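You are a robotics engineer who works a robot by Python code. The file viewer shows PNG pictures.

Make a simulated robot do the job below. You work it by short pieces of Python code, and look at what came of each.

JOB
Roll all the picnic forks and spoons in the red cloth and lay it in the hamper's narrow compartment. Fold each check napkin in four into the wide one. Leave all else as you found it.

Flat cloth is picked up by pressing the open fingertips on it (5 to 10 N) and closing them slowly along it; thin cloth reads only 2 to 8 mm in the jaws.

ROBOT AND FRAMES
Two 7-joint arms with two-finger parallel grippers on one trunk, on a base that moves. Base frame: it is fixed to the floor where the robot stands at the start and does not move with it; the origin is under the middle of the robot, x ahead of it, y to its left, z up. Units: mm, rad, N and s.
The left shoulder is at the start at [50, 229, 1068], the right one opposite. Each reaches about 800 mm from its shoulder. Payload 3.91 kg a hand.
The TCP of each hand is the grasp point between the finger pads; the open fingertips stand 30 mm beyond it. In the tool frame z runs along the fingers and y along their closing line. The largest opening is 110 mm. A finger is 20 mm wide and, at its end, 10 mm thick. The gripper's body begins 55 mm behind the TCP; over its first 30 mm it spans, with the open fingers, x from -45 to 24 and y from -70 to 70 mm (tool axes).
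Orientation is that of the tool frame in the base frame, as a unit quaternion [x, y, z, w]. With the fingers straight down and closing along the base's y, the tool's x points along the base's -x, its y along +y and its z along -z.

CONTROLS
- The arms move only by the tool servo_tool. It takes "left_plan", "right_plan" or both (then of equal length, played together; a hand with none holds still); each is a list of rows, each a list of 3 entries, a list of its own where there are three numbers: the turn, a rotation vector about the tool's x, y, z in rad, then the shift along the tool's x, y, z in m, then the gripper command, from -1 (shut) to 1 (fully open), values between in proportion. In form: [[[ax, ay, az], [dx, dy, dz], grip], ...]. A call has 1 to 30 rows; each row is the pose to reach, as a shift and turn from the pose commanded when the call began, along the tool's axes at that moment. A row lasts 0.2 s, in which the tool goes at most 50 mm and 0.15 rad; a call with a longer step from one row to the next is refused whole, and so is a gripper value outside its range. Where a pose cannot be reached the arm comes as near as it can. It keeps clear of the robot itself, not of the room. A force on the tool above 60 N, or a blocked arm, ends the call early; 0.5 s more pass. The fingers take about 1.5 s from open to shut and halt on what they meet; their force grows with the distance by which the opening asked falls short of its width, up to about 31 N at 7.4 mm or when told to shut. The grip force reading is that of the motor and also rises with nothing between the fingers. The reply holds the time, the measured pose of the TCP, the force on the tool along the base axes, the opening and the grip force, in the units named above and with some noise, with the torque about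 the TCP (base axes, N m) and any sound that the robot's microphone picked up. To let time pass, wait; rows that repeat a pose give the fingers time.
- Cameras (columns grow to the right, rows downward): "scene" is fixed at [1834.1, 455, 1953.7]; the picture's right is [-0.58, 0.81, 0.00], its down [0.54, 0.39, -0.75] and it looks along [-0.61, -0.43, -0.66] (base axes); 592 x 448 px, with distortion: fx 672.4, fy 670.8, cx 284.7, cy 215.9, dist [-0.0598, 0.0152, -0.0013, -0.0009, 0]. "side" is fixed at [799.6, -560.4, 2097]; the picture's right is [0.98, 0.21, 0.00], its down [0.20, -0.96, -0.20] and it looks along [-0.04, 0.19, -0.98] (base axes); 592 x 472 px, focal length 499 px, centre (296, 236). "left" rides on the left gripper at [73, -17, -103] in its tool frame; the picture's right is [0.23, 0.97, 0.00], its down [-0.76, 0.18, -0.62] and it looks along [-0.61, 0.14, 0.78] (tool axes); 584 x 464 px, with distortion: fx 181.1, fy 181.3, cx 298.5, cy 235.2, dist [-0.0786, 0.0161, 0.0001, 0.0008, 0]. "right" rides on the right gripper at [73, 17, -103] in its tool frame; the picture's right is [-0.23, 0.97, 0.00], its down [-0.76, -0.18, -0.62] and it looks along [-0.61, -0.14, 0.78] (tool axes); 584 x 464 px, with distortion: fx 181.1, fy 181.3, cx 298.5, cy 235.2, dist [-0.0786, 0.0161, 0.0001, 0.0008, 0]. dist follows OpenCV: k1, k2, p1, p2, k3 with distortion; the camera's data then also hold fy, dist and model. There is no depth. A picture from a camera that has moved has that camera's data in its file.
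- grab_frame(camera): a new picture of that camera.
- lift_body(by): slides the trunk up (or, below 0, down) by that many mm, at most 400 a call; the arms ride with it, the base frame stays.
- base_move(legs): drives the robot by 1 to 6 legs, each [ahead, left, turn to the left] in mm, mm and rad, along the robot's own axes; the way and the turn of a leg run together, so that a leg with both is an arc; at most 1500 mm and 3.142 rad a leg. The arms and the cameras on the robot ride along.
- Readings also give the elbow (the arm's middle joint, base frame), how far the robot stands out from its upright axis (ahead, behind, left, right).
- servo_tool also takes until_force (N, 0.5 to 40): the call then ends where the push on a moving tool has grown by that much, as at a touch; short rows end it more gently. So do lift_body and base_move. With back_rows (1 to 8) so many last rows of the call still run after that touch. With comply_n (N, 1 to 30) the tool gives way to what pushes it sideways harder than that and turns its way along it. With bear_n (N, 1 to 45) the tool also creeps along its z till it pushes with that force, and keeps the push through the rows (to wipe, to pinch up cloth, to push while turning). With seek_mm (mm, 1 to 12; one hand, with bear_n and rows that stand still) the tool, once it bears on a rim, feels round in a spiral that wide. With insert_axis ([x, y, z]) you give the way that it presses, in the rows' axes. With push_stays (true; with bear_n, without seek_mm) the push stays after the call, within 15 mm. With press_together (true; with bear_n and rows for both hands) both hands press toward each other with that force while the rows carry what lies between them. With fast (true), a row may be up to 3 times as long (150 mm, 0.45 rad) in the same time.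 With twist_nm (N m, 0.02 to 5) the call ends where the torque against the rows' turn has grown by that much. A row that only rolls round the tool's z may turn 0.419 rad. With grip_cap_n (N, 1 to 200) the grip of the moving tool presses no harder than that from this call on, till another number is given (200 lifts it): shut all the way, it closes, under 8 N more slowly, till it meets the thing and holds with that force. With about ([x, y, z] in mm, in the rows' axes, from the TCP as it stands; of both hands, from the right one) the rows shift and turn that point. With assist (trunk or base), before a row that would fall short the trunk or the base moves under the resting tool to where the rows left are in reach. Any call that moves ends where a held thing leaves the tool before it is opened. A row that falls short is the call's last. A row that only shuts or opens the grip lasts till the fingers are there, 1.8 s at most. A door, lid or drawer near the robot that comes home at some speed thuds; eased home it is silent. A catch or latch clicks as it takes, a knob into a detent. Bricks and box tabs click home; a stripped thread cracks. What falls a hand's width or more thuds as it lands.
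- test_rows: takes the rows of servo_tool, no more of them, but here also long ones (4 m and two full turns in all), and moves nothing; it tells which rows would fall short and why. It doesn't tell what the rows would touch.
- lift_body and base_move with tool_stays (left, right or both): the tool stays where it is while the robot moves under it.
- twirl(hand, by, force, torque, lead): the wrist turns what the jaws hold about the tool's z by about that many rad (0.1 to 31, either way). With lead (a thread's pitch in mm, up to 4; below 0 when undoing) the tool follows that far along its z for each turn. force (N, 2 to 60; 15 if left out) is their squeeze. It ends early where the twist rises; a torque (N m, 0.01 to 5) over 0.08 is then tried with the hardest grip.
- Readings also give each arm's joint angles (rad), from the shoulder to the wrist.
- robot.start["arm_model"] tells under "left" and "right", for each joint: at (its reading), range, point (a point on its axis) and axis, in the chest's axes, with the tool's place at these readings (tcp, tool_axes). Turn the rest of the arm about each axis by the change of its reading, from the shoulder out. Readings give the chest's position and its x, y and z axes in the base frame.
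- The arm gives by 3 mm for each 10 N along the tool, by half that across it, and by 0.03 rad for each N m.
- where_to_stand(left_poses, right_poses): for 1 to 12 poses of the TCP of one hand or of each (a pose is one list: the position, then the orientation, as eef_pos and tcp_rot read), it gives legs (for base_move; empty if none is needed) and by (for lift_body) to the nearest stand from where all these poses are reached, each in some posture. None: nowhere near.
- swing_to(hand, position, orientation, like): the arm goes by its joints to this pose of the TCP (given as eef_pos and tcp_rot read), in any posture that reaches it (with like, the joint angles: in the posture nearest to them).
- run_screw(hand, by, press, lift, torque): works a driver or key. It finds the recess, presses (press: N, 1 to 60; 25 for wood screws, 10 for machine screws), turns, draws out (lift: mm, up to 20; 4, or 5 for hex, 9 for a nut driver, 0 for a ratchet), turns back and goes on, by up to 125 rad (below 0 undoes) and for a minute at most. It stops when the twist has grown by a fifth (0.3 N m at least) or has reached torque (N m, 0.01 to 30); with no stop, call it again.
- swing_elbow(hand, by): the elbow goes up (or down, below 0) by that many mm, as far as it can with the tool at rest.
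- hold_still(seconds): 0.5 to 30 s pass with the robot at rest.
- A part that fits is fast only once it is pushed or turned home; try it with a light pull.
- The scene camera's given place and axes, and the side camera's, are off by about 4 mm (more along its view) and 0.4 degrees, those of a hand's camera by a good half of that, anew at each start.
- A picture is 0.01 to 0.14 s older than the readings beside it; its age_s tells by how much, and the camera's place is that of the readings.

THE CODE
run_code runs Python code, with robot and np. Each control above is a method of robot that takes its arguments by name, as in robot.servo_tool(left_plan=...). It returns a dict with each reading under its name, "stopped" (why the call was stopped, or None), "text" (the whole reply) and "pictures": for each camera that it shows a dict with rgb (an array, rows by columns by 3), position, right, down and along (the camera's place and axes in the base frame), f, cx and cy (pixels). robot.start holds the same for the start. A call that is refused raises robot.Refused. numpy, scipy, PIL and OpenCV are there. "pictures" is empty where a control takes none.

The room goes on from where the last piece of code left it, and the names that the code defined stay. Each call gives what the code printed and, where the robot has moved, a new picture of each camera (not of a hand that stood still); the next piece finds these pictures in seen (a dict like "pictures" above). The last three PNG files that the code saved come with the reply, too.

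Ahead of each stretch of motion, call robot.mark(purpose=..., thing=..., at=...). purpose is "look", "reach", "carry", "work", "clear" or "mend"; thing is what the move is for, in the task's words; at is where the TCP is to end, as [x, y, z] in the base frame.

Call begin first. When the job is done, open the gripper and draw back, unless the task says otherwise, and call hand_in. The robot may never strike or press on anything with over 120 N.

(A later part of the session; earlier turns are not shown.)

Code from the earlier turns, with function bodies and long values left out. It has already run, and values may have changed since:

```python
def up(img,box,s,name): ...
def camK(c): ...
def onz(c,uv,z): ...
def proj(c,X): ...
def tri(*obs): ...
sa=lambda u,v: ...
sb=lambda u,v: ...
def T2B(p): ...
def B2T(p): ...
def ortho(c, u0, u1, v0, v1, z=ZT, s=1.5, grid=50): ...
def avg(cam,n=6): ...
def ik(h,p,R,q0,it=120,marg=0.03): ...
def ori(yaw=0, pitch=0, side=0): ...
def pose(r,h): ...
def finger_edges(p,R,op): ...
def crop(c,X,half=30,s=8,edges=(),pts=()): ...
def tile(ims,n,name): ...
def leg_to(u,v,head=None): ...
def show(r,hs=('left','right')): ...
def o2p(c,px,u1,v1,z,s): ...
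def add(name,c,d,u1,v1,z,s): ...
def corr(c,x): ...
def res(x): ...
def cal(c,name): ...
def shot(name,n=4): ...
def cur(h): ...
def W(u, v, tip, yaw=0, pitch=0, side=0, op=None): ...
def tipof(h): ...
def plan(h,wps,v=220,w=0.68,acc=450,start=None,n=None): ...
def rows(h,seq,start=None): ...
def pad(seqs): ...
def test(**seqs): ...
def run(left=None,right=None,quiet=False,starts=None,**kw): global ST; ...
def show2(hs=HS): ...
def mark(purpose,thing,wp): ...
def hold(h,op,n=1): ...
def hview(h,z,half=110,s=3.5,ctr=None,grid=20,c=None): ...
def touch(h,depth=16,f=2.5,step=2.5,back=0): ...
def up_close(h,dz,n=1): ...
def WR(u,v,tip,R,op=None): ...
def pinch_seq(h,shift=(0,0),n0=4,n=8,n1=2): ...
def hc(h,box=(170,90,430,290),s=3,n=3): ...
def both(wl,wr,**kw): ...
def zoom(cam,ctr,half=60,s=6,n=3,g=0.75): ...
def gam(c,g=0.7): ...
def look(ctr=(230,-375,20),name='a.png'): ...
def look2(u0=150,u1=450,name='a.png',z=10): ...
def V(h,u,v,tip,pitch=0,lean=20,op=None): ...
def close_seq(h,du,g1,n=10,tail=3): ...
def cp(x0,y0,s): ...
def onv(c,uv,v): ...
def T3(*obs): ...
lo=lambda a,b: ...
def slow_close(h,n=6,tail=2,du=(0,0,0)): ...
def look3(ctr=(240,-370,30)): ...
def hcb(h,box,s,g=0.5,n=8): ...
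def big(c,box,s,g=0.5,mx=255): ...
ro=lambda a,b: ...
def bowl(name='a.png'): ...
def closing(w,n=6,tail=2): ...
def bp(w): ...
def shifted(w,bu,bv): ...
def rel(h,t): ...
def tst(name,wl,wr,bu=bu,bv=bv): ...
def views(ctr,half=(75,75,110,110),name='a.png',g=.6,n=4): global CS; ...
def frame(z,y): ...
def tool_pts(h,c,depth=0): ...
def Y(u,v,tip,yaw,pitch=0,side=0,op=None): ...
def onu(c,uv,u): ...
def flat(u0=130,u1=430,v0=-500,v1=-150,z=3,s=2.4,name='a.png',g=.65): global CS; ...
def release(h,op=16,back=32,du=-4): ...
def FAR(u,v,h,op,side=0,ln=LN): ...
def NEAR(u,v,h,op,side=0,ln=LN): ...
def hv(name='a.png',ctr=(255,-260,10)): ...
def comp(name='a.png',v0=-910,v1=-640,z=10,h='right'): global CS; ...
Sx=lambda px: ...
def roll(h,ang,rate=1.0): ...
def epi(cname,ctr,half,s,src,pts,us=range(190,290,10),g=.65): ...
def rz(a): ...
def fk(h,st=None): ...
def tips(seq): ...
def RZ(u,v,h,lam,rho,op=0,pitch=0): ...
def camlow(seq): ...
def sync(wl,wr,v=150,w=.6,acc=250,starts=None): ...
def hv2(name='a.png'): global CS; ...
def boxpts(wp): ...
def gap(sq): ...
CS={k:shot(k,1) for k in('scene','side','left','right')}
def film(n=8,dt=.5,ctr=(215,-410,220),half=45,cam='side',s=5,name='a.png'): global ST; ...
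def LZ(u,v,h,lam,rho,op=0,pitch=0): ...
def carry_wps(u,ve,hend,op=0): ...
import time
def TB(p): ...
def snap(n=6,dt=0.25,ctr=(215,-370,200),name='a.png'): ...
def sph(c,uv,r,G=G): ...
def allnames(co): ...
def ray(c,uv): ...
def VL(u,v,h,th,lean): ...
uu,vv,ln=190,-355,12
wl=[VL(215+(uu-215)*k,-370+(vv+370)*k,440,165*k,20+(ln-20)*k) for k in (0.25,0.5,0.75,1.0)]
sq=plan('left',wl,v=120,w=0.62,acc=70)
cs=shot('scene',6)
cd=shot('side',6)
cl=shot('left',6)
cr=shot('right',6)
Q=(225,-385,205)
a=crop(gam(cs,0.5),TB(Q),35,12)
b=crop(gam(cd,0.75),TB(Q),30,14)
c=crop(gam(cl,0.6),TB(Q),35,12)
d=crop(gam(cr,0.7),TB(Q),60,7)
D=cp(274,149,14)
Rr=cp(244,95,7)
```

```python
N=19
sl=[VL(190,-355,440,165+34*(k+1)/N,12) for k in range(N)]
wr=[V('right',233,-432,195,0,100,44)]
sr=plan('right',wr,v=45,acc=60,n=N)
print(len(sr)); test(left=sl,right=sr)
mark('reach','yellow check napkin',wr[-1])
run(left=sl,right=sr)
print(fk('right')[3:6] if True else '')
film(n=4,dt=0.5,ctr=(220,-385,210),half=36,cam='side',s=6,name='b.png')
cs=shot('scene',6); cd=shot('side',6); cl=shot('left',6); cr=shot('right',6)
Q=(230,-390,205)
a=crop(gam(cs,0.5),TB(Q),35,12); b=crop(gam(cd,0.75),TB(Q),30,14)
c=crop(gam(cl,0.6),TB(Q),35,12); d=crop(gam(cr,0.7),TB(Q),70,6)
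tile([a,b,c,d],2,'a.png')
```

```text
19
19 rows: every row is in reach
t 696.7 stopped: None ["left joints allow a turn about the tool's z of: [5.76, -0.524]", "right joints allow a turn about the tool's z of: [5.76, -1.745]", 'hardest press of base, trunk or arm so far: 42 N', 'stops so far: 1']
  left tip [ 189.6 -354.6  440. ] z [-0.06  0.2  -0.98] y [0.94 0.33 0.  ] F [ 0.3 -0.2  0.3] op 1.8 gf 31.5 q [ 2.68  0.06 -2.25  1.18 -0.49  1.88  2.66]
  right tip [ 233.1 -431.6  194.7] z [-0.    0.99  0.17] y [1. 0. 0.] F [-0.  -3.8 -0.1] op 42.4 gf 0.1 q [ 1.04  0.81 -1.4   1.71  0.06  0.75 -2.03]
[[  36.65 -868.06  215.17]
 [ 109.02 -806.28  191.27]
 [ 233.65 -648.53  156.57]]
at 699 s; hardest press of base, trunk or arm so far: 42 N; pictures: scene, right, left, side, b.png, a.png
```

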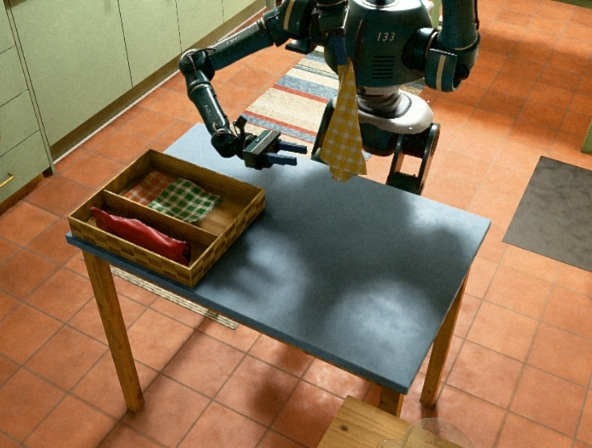

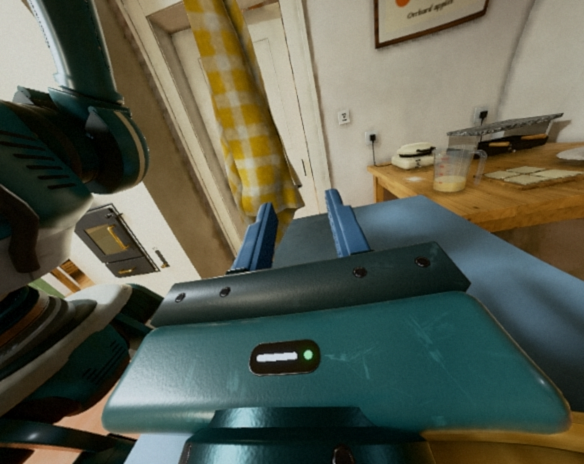

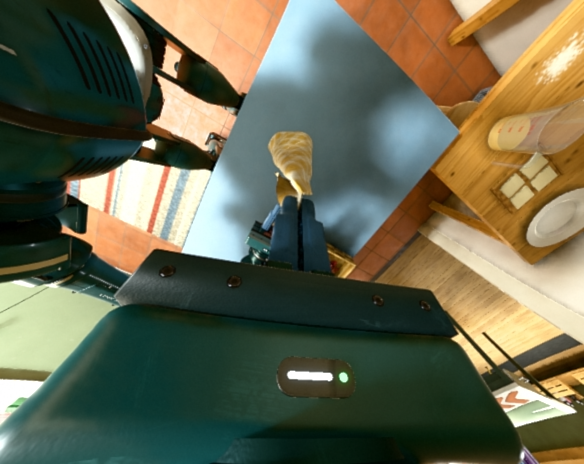

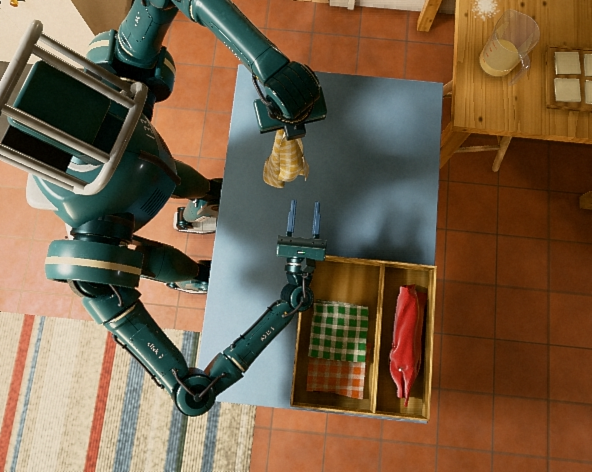

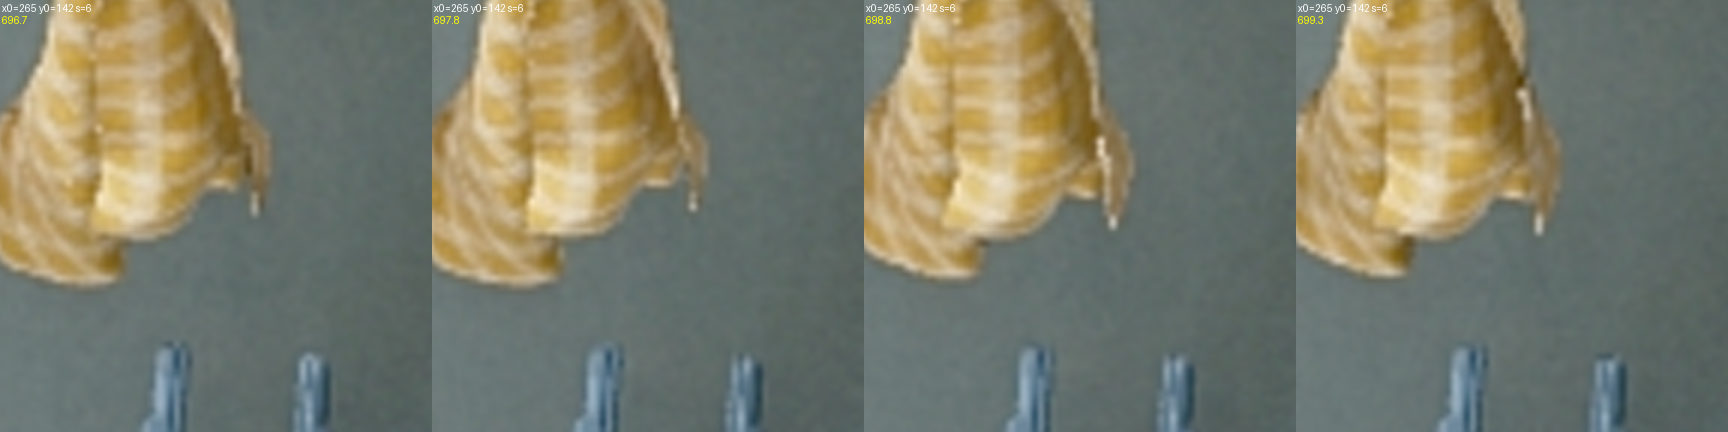

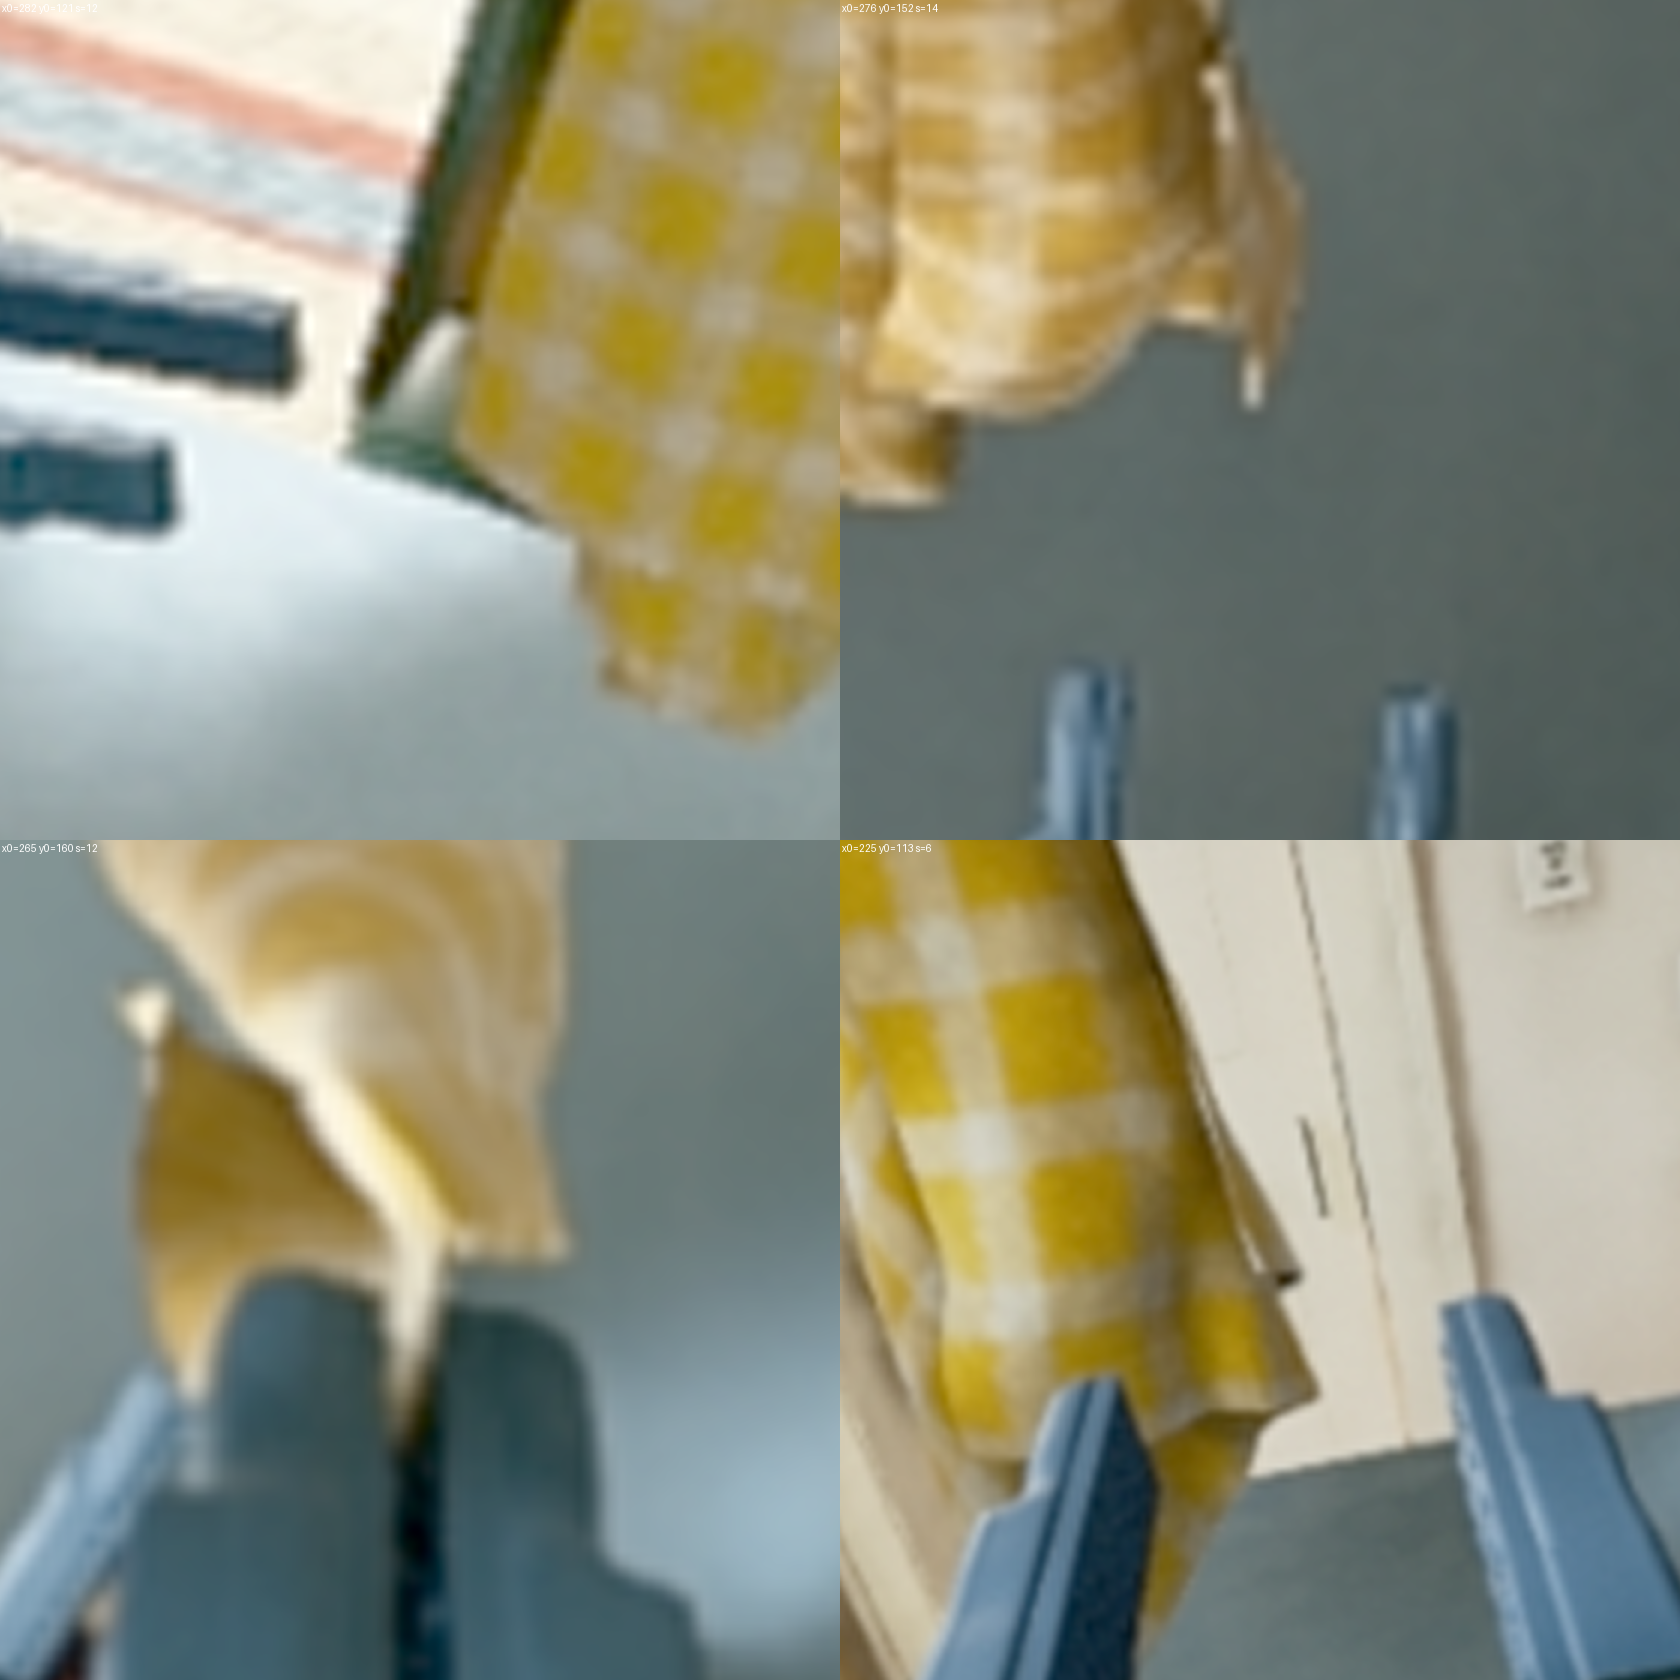

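```python
D=cp(276,152,14); Rr=cp(225,113,6); S=cp(282,121,12)
print('corner side/R',T3((cd,D(412,405)),(cr,Rr(418,432))),'scene/R',T3((cs,S(455,445)),(cr,Rr(418,432))),'scene/side',T3((cs,S(455,445)),(cd,D(412,405))))
print('hem2',T3((cd,D(465,230)),(cr,Rr(460,440))))
print('inner',T3((cd,D(310,322)),(cr,Rr(360,575))), T3((cd,D(200,420)),(cr,Rr(200,640))))
print('fingers',T3((cs,S(297,350)),(cd,D(250,668))),T3((cs,S(175,485)),(cd,D(578,692))))
print('hem1',[onu(cs,S(x,y),233).round() for x,y in ((455,445),(500,240),(585,0))], 'hem2',[onu(cs,S(x,y),236).round() for x,y in ((545,515),(660,580))])
```

```text
corner side/R (array([ 228.4, -387.1,  203.1]), [0.2, 0.2]) scene/R (array([ 228.6, -384.7,  202.2]), [0.5, 0.5]) scene/side (array([ 227.9, -385.8,  200.5]), [0.5, 0.5])
hem2 (array([ 233.3, -352.8,  192.4]), [0.6, 0.6])
inner (array([ 208.6, -364.7,  172.3]), [1.0, 1.0]) (array([ 186.3, -387.1,  175. ]), [7.3, 7.3])
fingers (array([ 206.2, -431.3,  193.8]), [0.2, 0.2]) (array([ 259.6, -430.4,  195.4]), [0.1, 0.1])
hem1 [array([ 233., -383.,  205.]), array([ 233., -375.,  257.]), array([ 233., -360.,  316.])] hem2 [array([ 236., -361.,  198.]), array([ 236., -336.,  191.])]
at 699 s; hardest press of base, trunk or arm so far: 42 N; pictures: none, as the robot has not moved
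```

```python
wr=[V('right',232,-398,202,0,100,28),V('right',233,-363.5,207,0,100,25)]
sr=plan('right',wr,v=60,acc=150)
print(len(sr))
mark('reach','yellow check napkin',wr[-1])
run(right=sr)
cs=shot('scene',4); cd=shot('side',4); cr=shot('right',4)
Q=(230,-375,205)
a=crop(gam(cs,0.5),TB(Q),35,12); b=crop(gam(cd,0.75),TB(Q),30,14); d=crop(gam(cr,0.7),TB(Q),70,6)
tile([a,b,d],2,'a.png')
```

```text
7
t 701.1 stopped: None ["right joints allow a turn about the tool's z of: [5.76, -1.745]", 'hardest press of base, trunk or arm so far: 42 N', 'stops so far: 1']
  right tip [ 233.2 -363.3  207.8] z [0.   0.98 0.18] y [ 1. -0. -0.] F [-0.1 -3.9 -0.1] op 25.0 gf 0.1 q [ 1.07  0.65 -1.42  1.7   0.07  0.59 -2.04]
at 702 s; hardest press of base, trunk or arm so far: 42 N; pictures: scene, right, side, a.png
```

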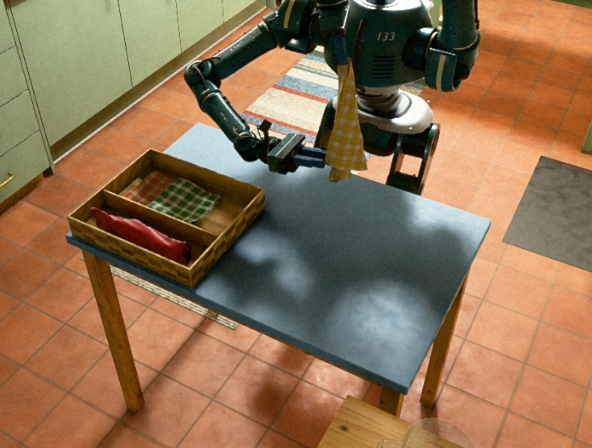

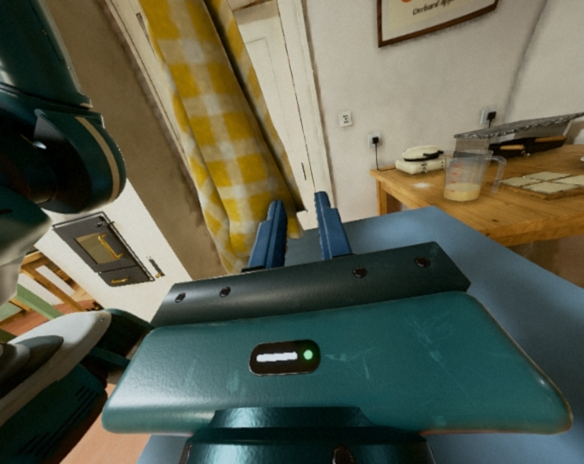

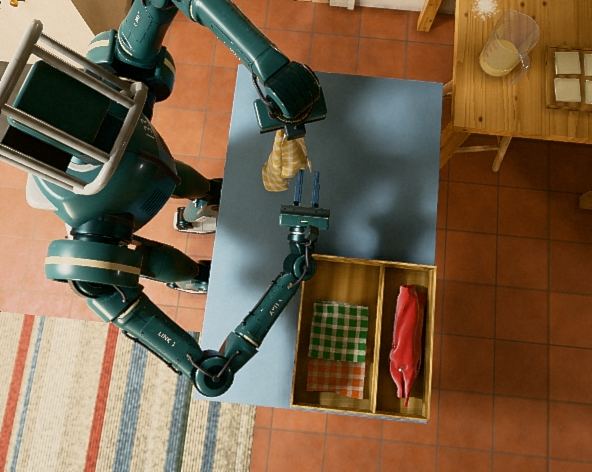

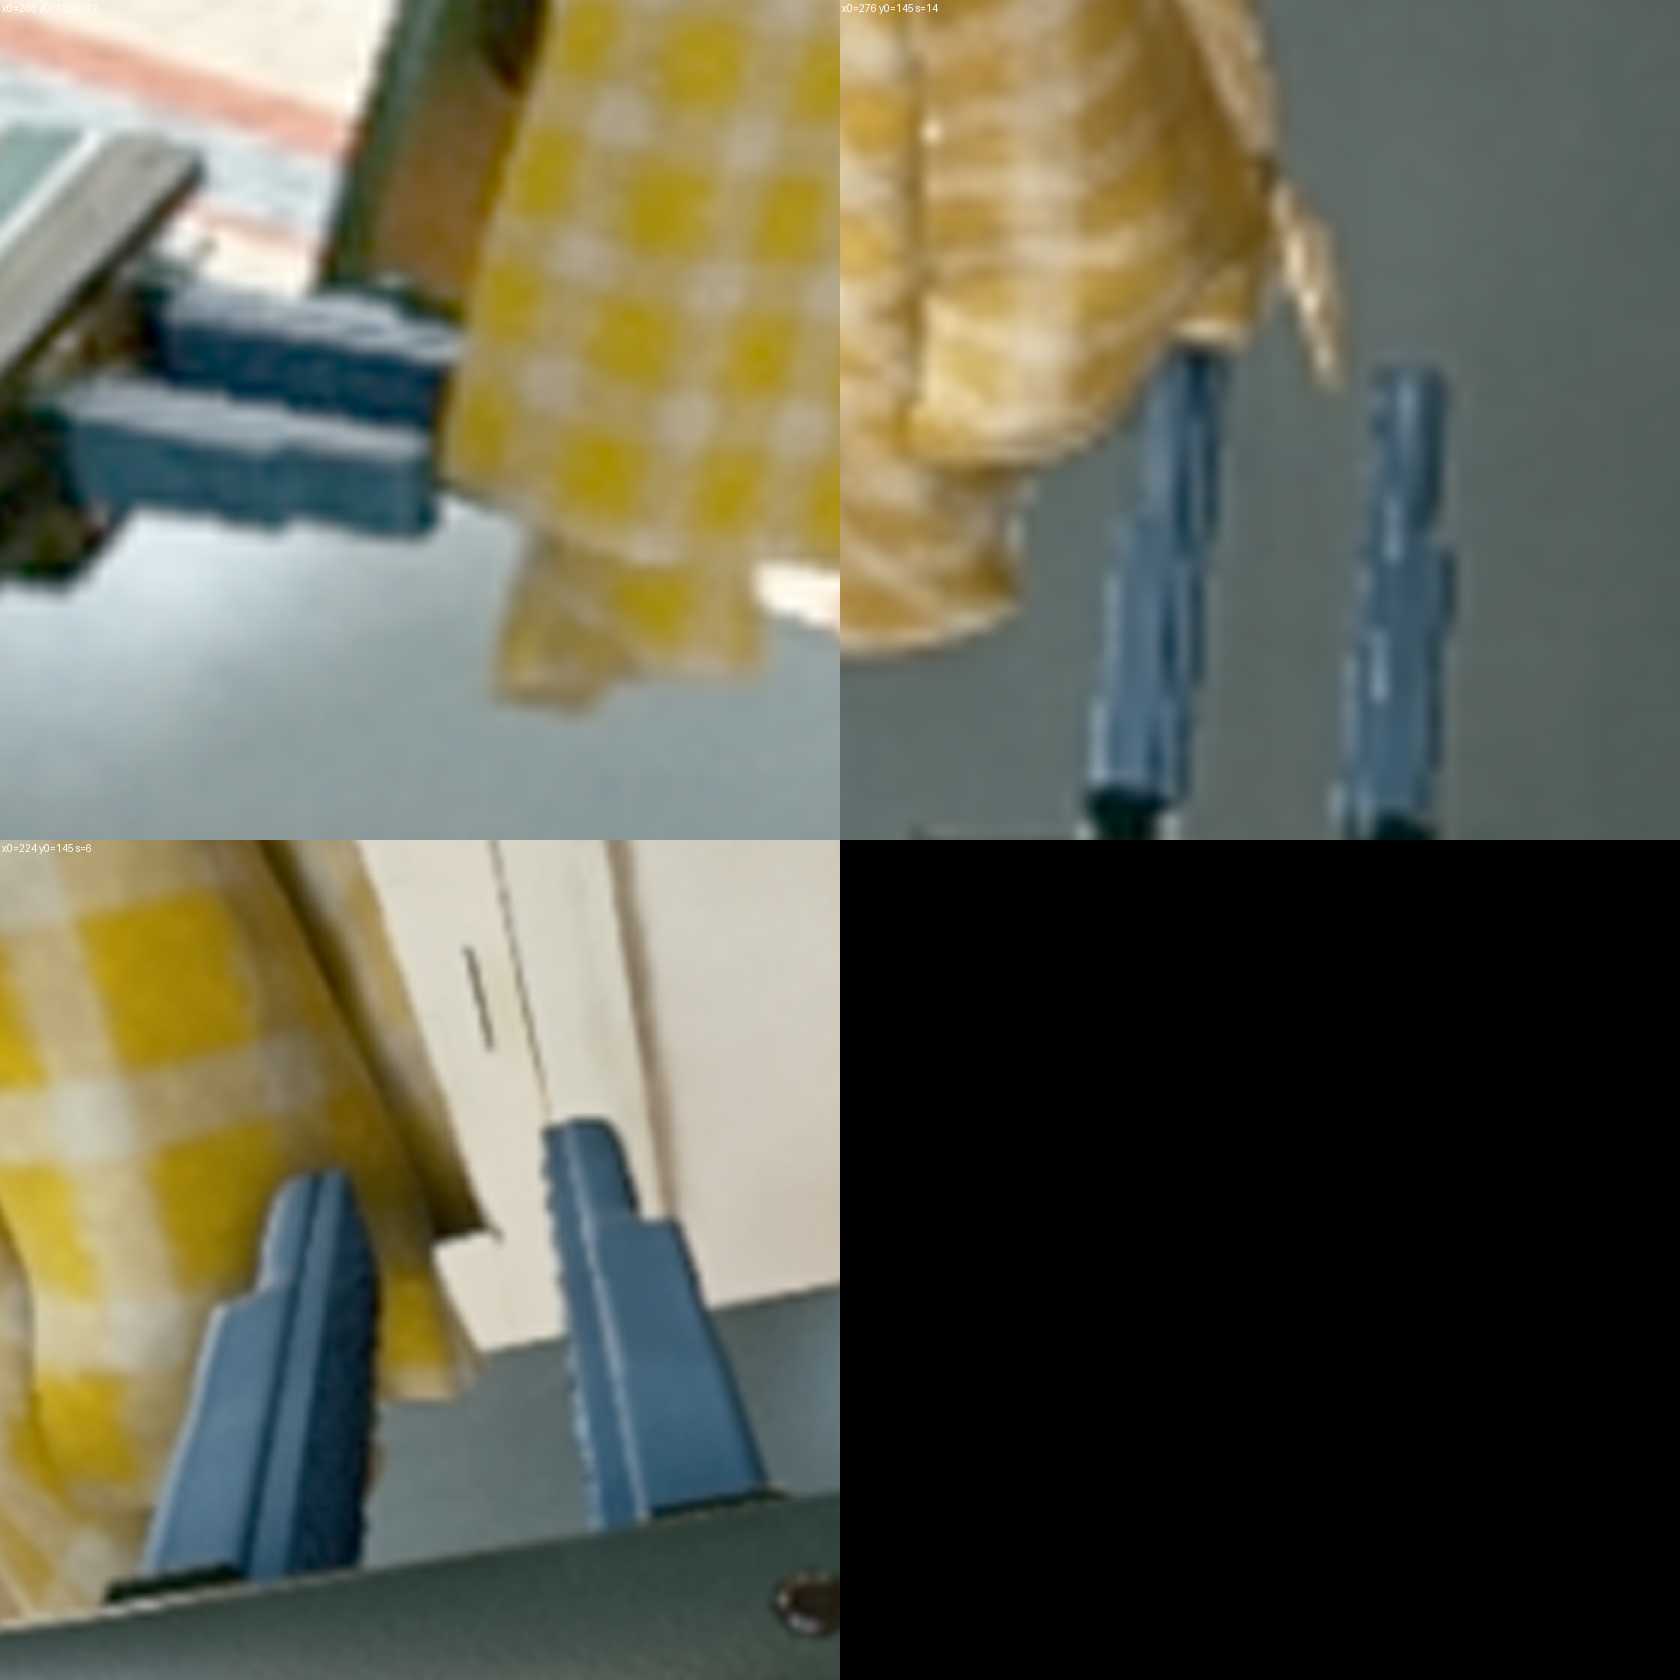

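```python
D=cp(276,145,14); Rr=cp(224,145,6); S=cp(288,123,12)
print('corner side/R',T3((cd,D(493,388)),(cr,Rr(500,400))),'scene/R',T3((cs,S(440,480)),(cr,Rr(500,400))))
print('hem2',T3((cs,S(620,560)),(cr,Rr(435,405))))
print('inner',T3((cd,D(410,335)),(cr,Rr(482,520))), T3((cd,D(335,335)),(cr,Rr(385,555))))
film(n=3,dt=0.5,ctr=(225,-370,210),half=30,cam='side',s=9,name='b.png')
```

```text
corner side/R (array([ 239.6, -366. ,  202.4]), [0.1, 0.1]) scene/R (array([ 240.1, -366.4,  202.1]), [0.6, 0.6])
hem2 (array([ 227.5, -331.9,  189. ]), [2.4, 2.4])
inner (array([ 228. , -348.5,  175.5]), [3.2, 3.2]) (array([ 213.1, -349.1,  172.7]), [0.9, 0.9])
at 703 s; hardest press of base, trunk or arm so far: 42 N; pictures: scene, side
```

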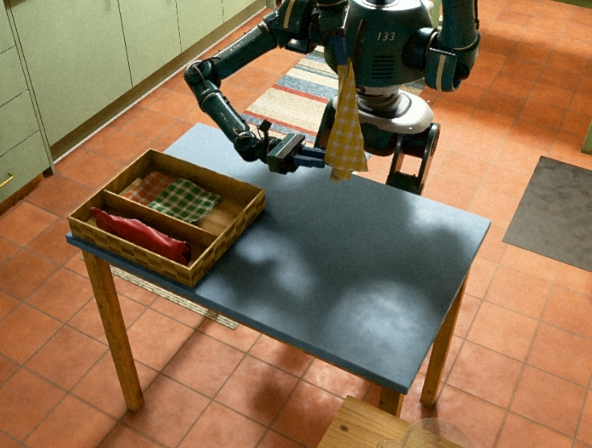

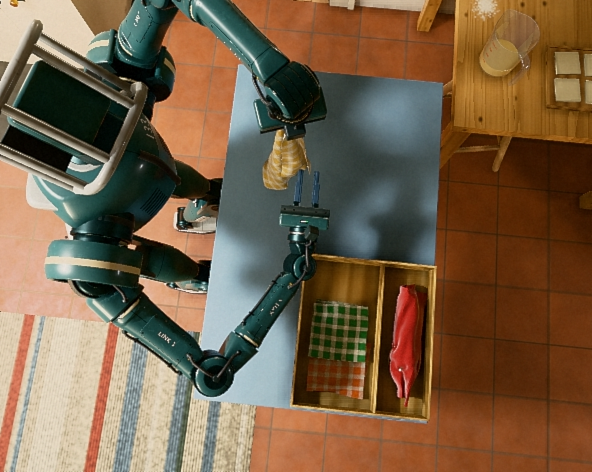

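```python
cs=shot('scene',5); cd=shot('side',5); cr=shot('right',5)
Q=(230,-375,205)
a=crop(gam(cs,0.5),TB(Q),35,12); b=crop(gam(cd,0.75),TB(Q),30,14); d=crop(gam(cr,0.7),TB(Q),70,6)
from PIL import Image
e=Image.open('b.png').resize((840,280))
tile([a,b,d,e],2,'a.png')
```

```text
at 703 s; hardest press of base, trunk or arm so far: 42 N; pictures: a.png
```

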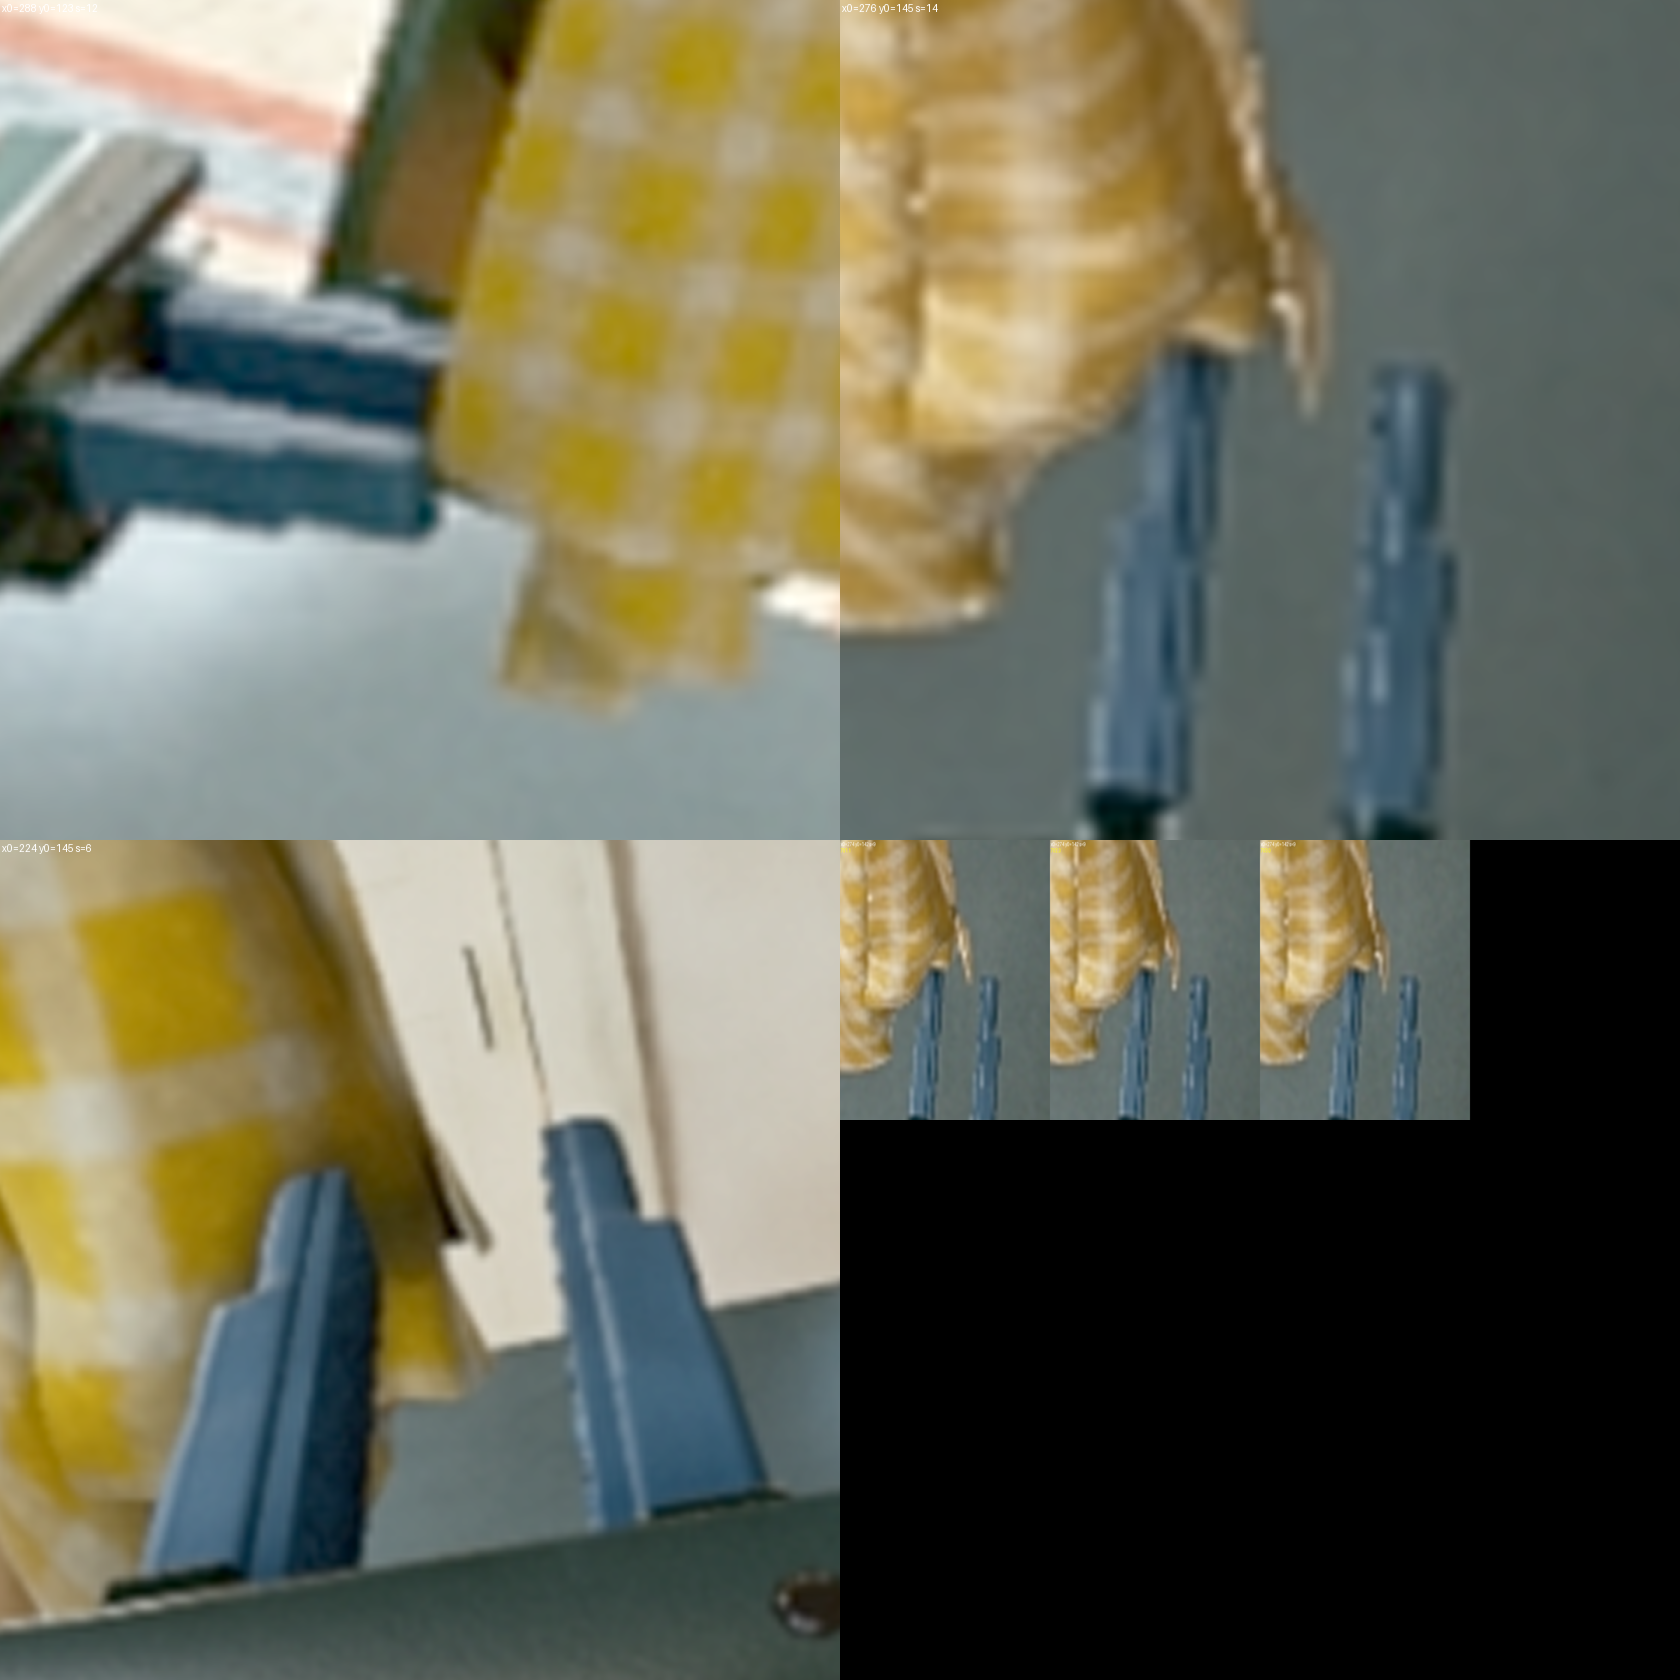

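```python
sr=[V('right',233+7*k,-363.5,206.5,0,100,25-12*k) for k in (0.25,0.5,0.75,1.0)]
sr+=[V('right',240,-363.5+6*k,206.5+0.5*k,0,100,13) for k in (0.15,0.35,0.55,0.75,0.9,1.0)]
mark('reach','yellow check napkin',sr[-1])
run(right=sr)
cs=shot('scene',4); cd=shot('side',4); cr=shot('right',4)
a=crop(gam(cs,0.5),TB(Q),35,12); b=crop(gam(cd,0.75),TB(Q),30,14); d=crop(gam(cr,0.7),TB(Q),70,6)
tile([a,b,d],2,'a.png')
```

```text
t 705.2 stopped: None ["right joints allow a turn about the tool's z of: [5.76, -1.745]", 'hardest press of base, trunk or arm so far: 42 N', 'stops so far: 1']
  right tip [ 239.8 -357.3  206.1] z [0.   0.98 0.17] y [ 1. -0. -0.] F [-0.1 -4.  -0.1] op 13.0 gf 0.1 q [ 1.08  0.62 -1.42  1.66  0.07  0.6  -2.03]
at 706 s; hardest press of base, trunk or arm so far: 42 N; pictures: scene, right, side, a.png
```

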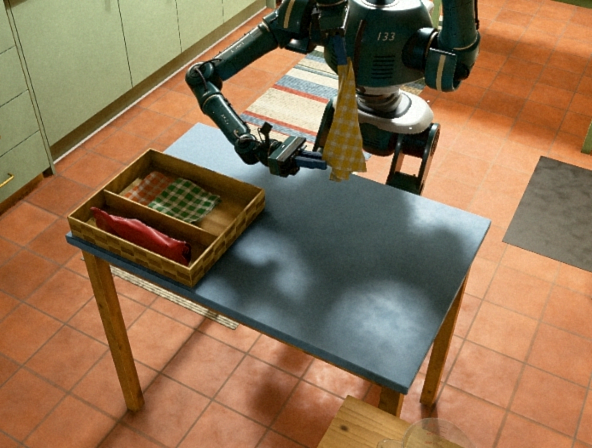

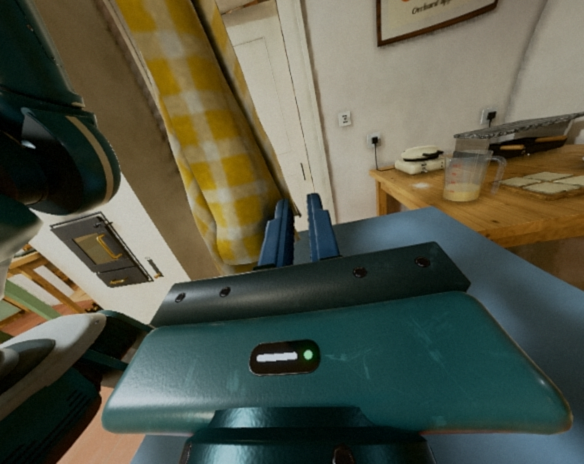

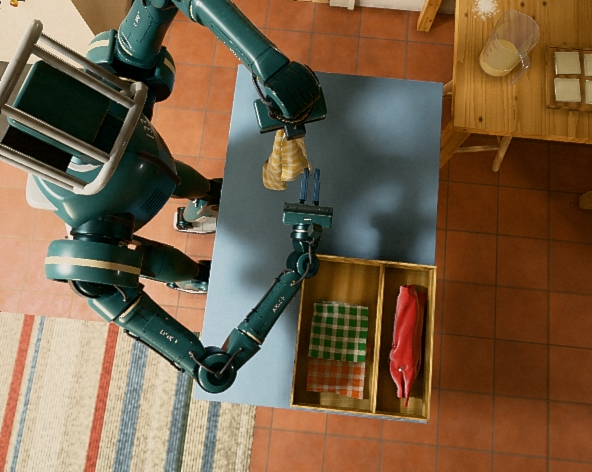

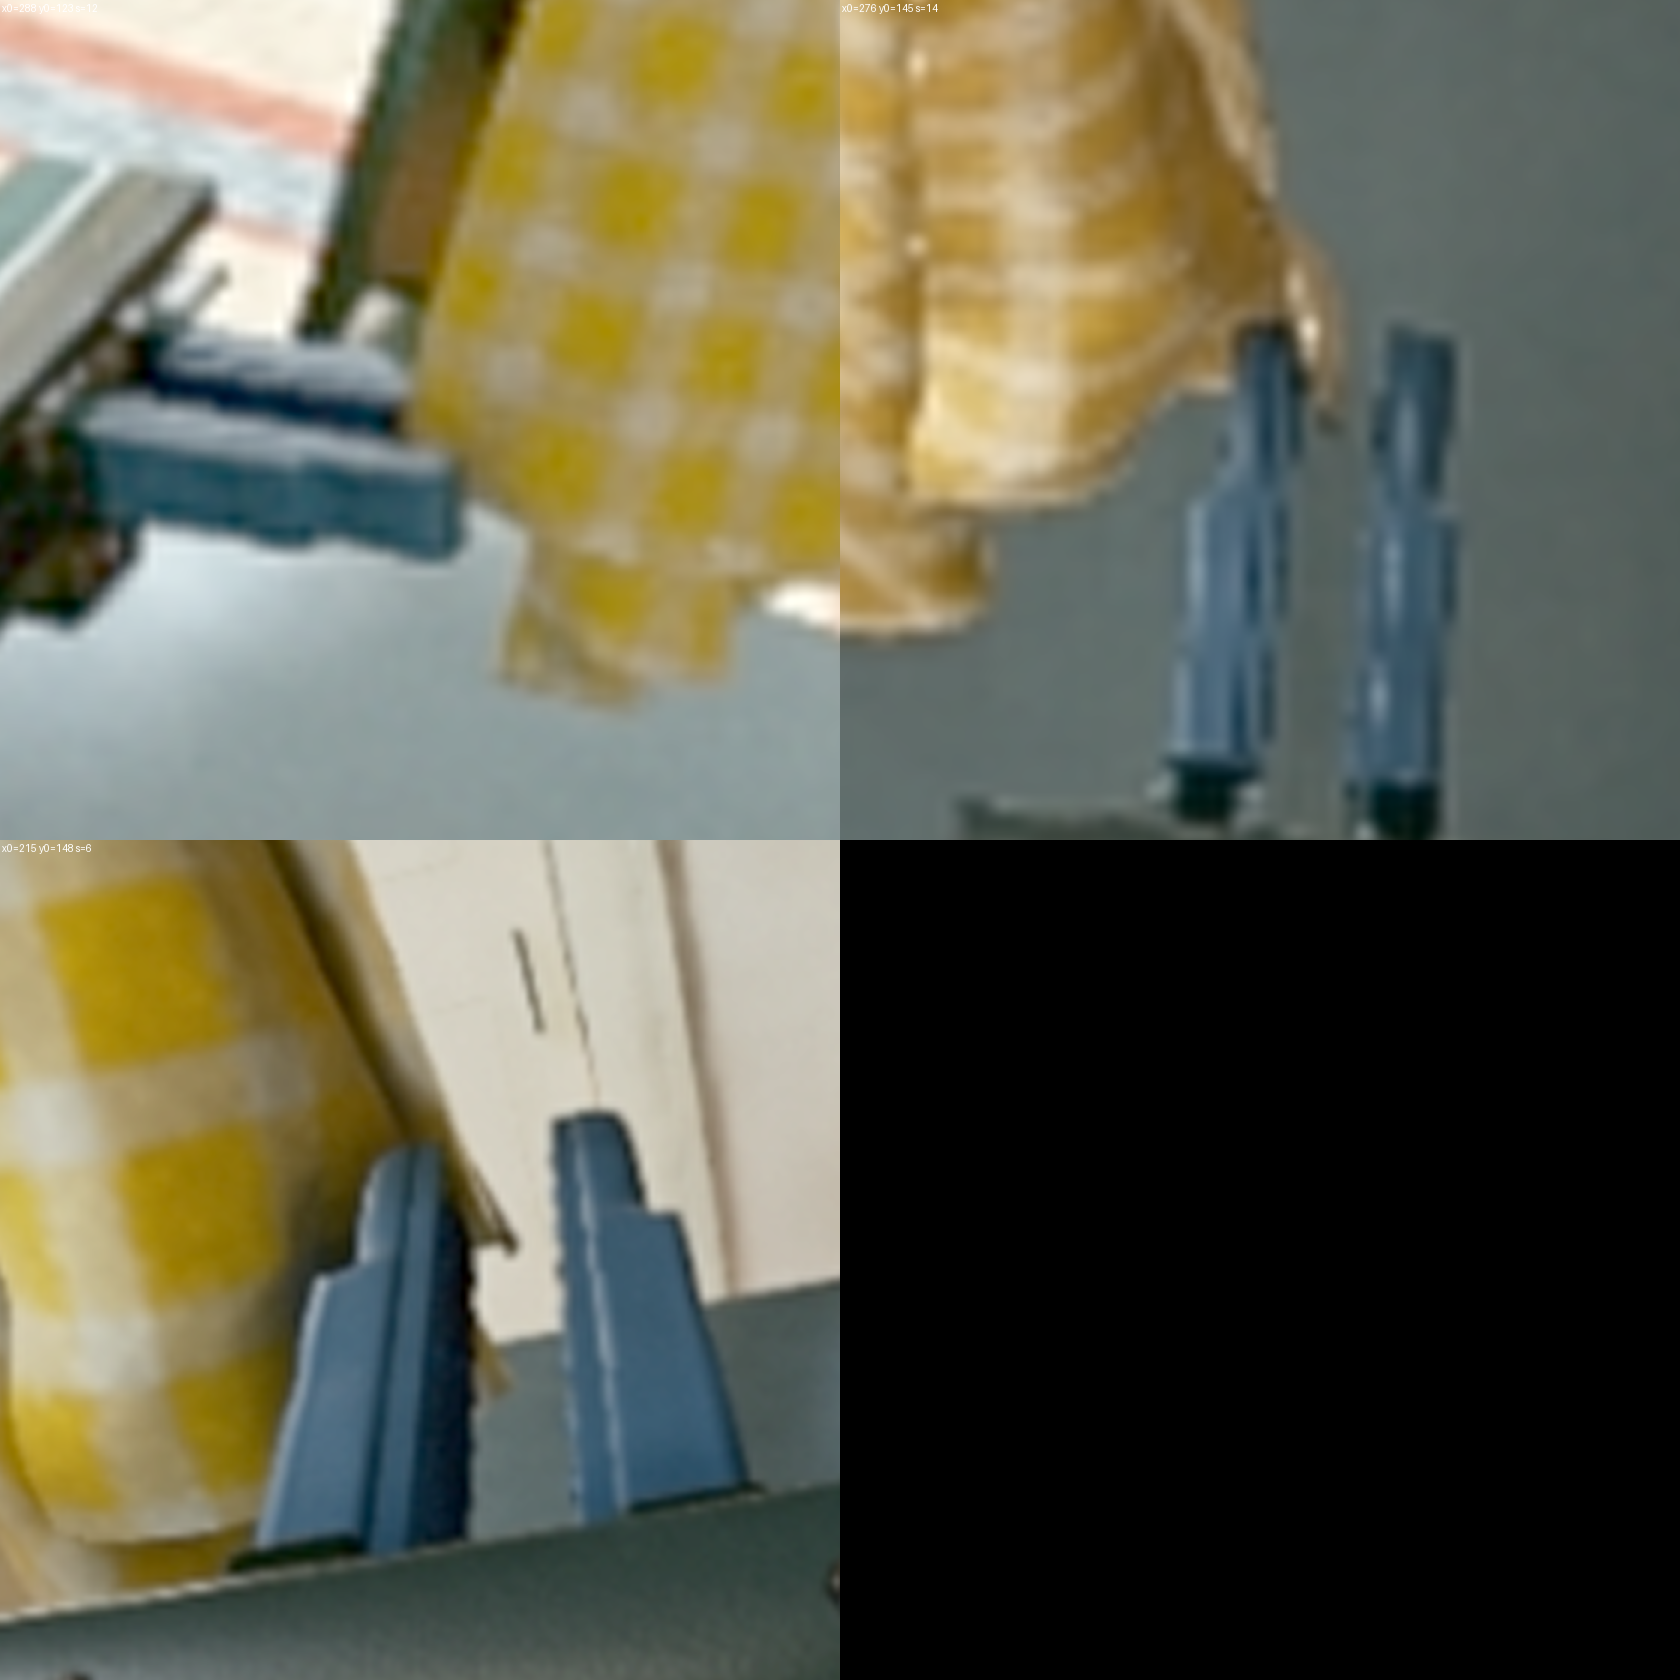

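```python
sr=[V('right',240-5*k,-357.5+3*k,207+0.5*k,0,100,13*(1-k)) for k in (0.25,0.5,0.75,1.0,1.0,1.0,1.0)]
run(right=sr)
cs=shot('scene',4); cd=shot('side',4); cr=shot('right',4)
a=crop(gam(cs,0.5),TB(Q),35,12); b=crop(gam(cd,0.75),TB(Q),30,14); d=crop(gam(cr,0.7),TB(Q),70,6)
tile([a,b,d],2,'a.png')
```

```text
t 707.1 stopped: None ["right joints allow a turn about the tool's z of: [5.76, -1.745]", 'hardest press of base, trunk or arm so far: 42 N', 'stops so far: 1']
  right tip [ 235.9 -354.4  207.7] z [0.   0.98 0.17] y [ 1. -0. -0.] F [-0.  -3.8  0. ] op 1.8 gf 30.9 q [ 1.07  0.62 -1.42  1.68  0.07  0.58 -2.03]
at 707 s; hardest press of base, trunk or arm so far: 42 N; pictures: scene, right, side, a.png
```

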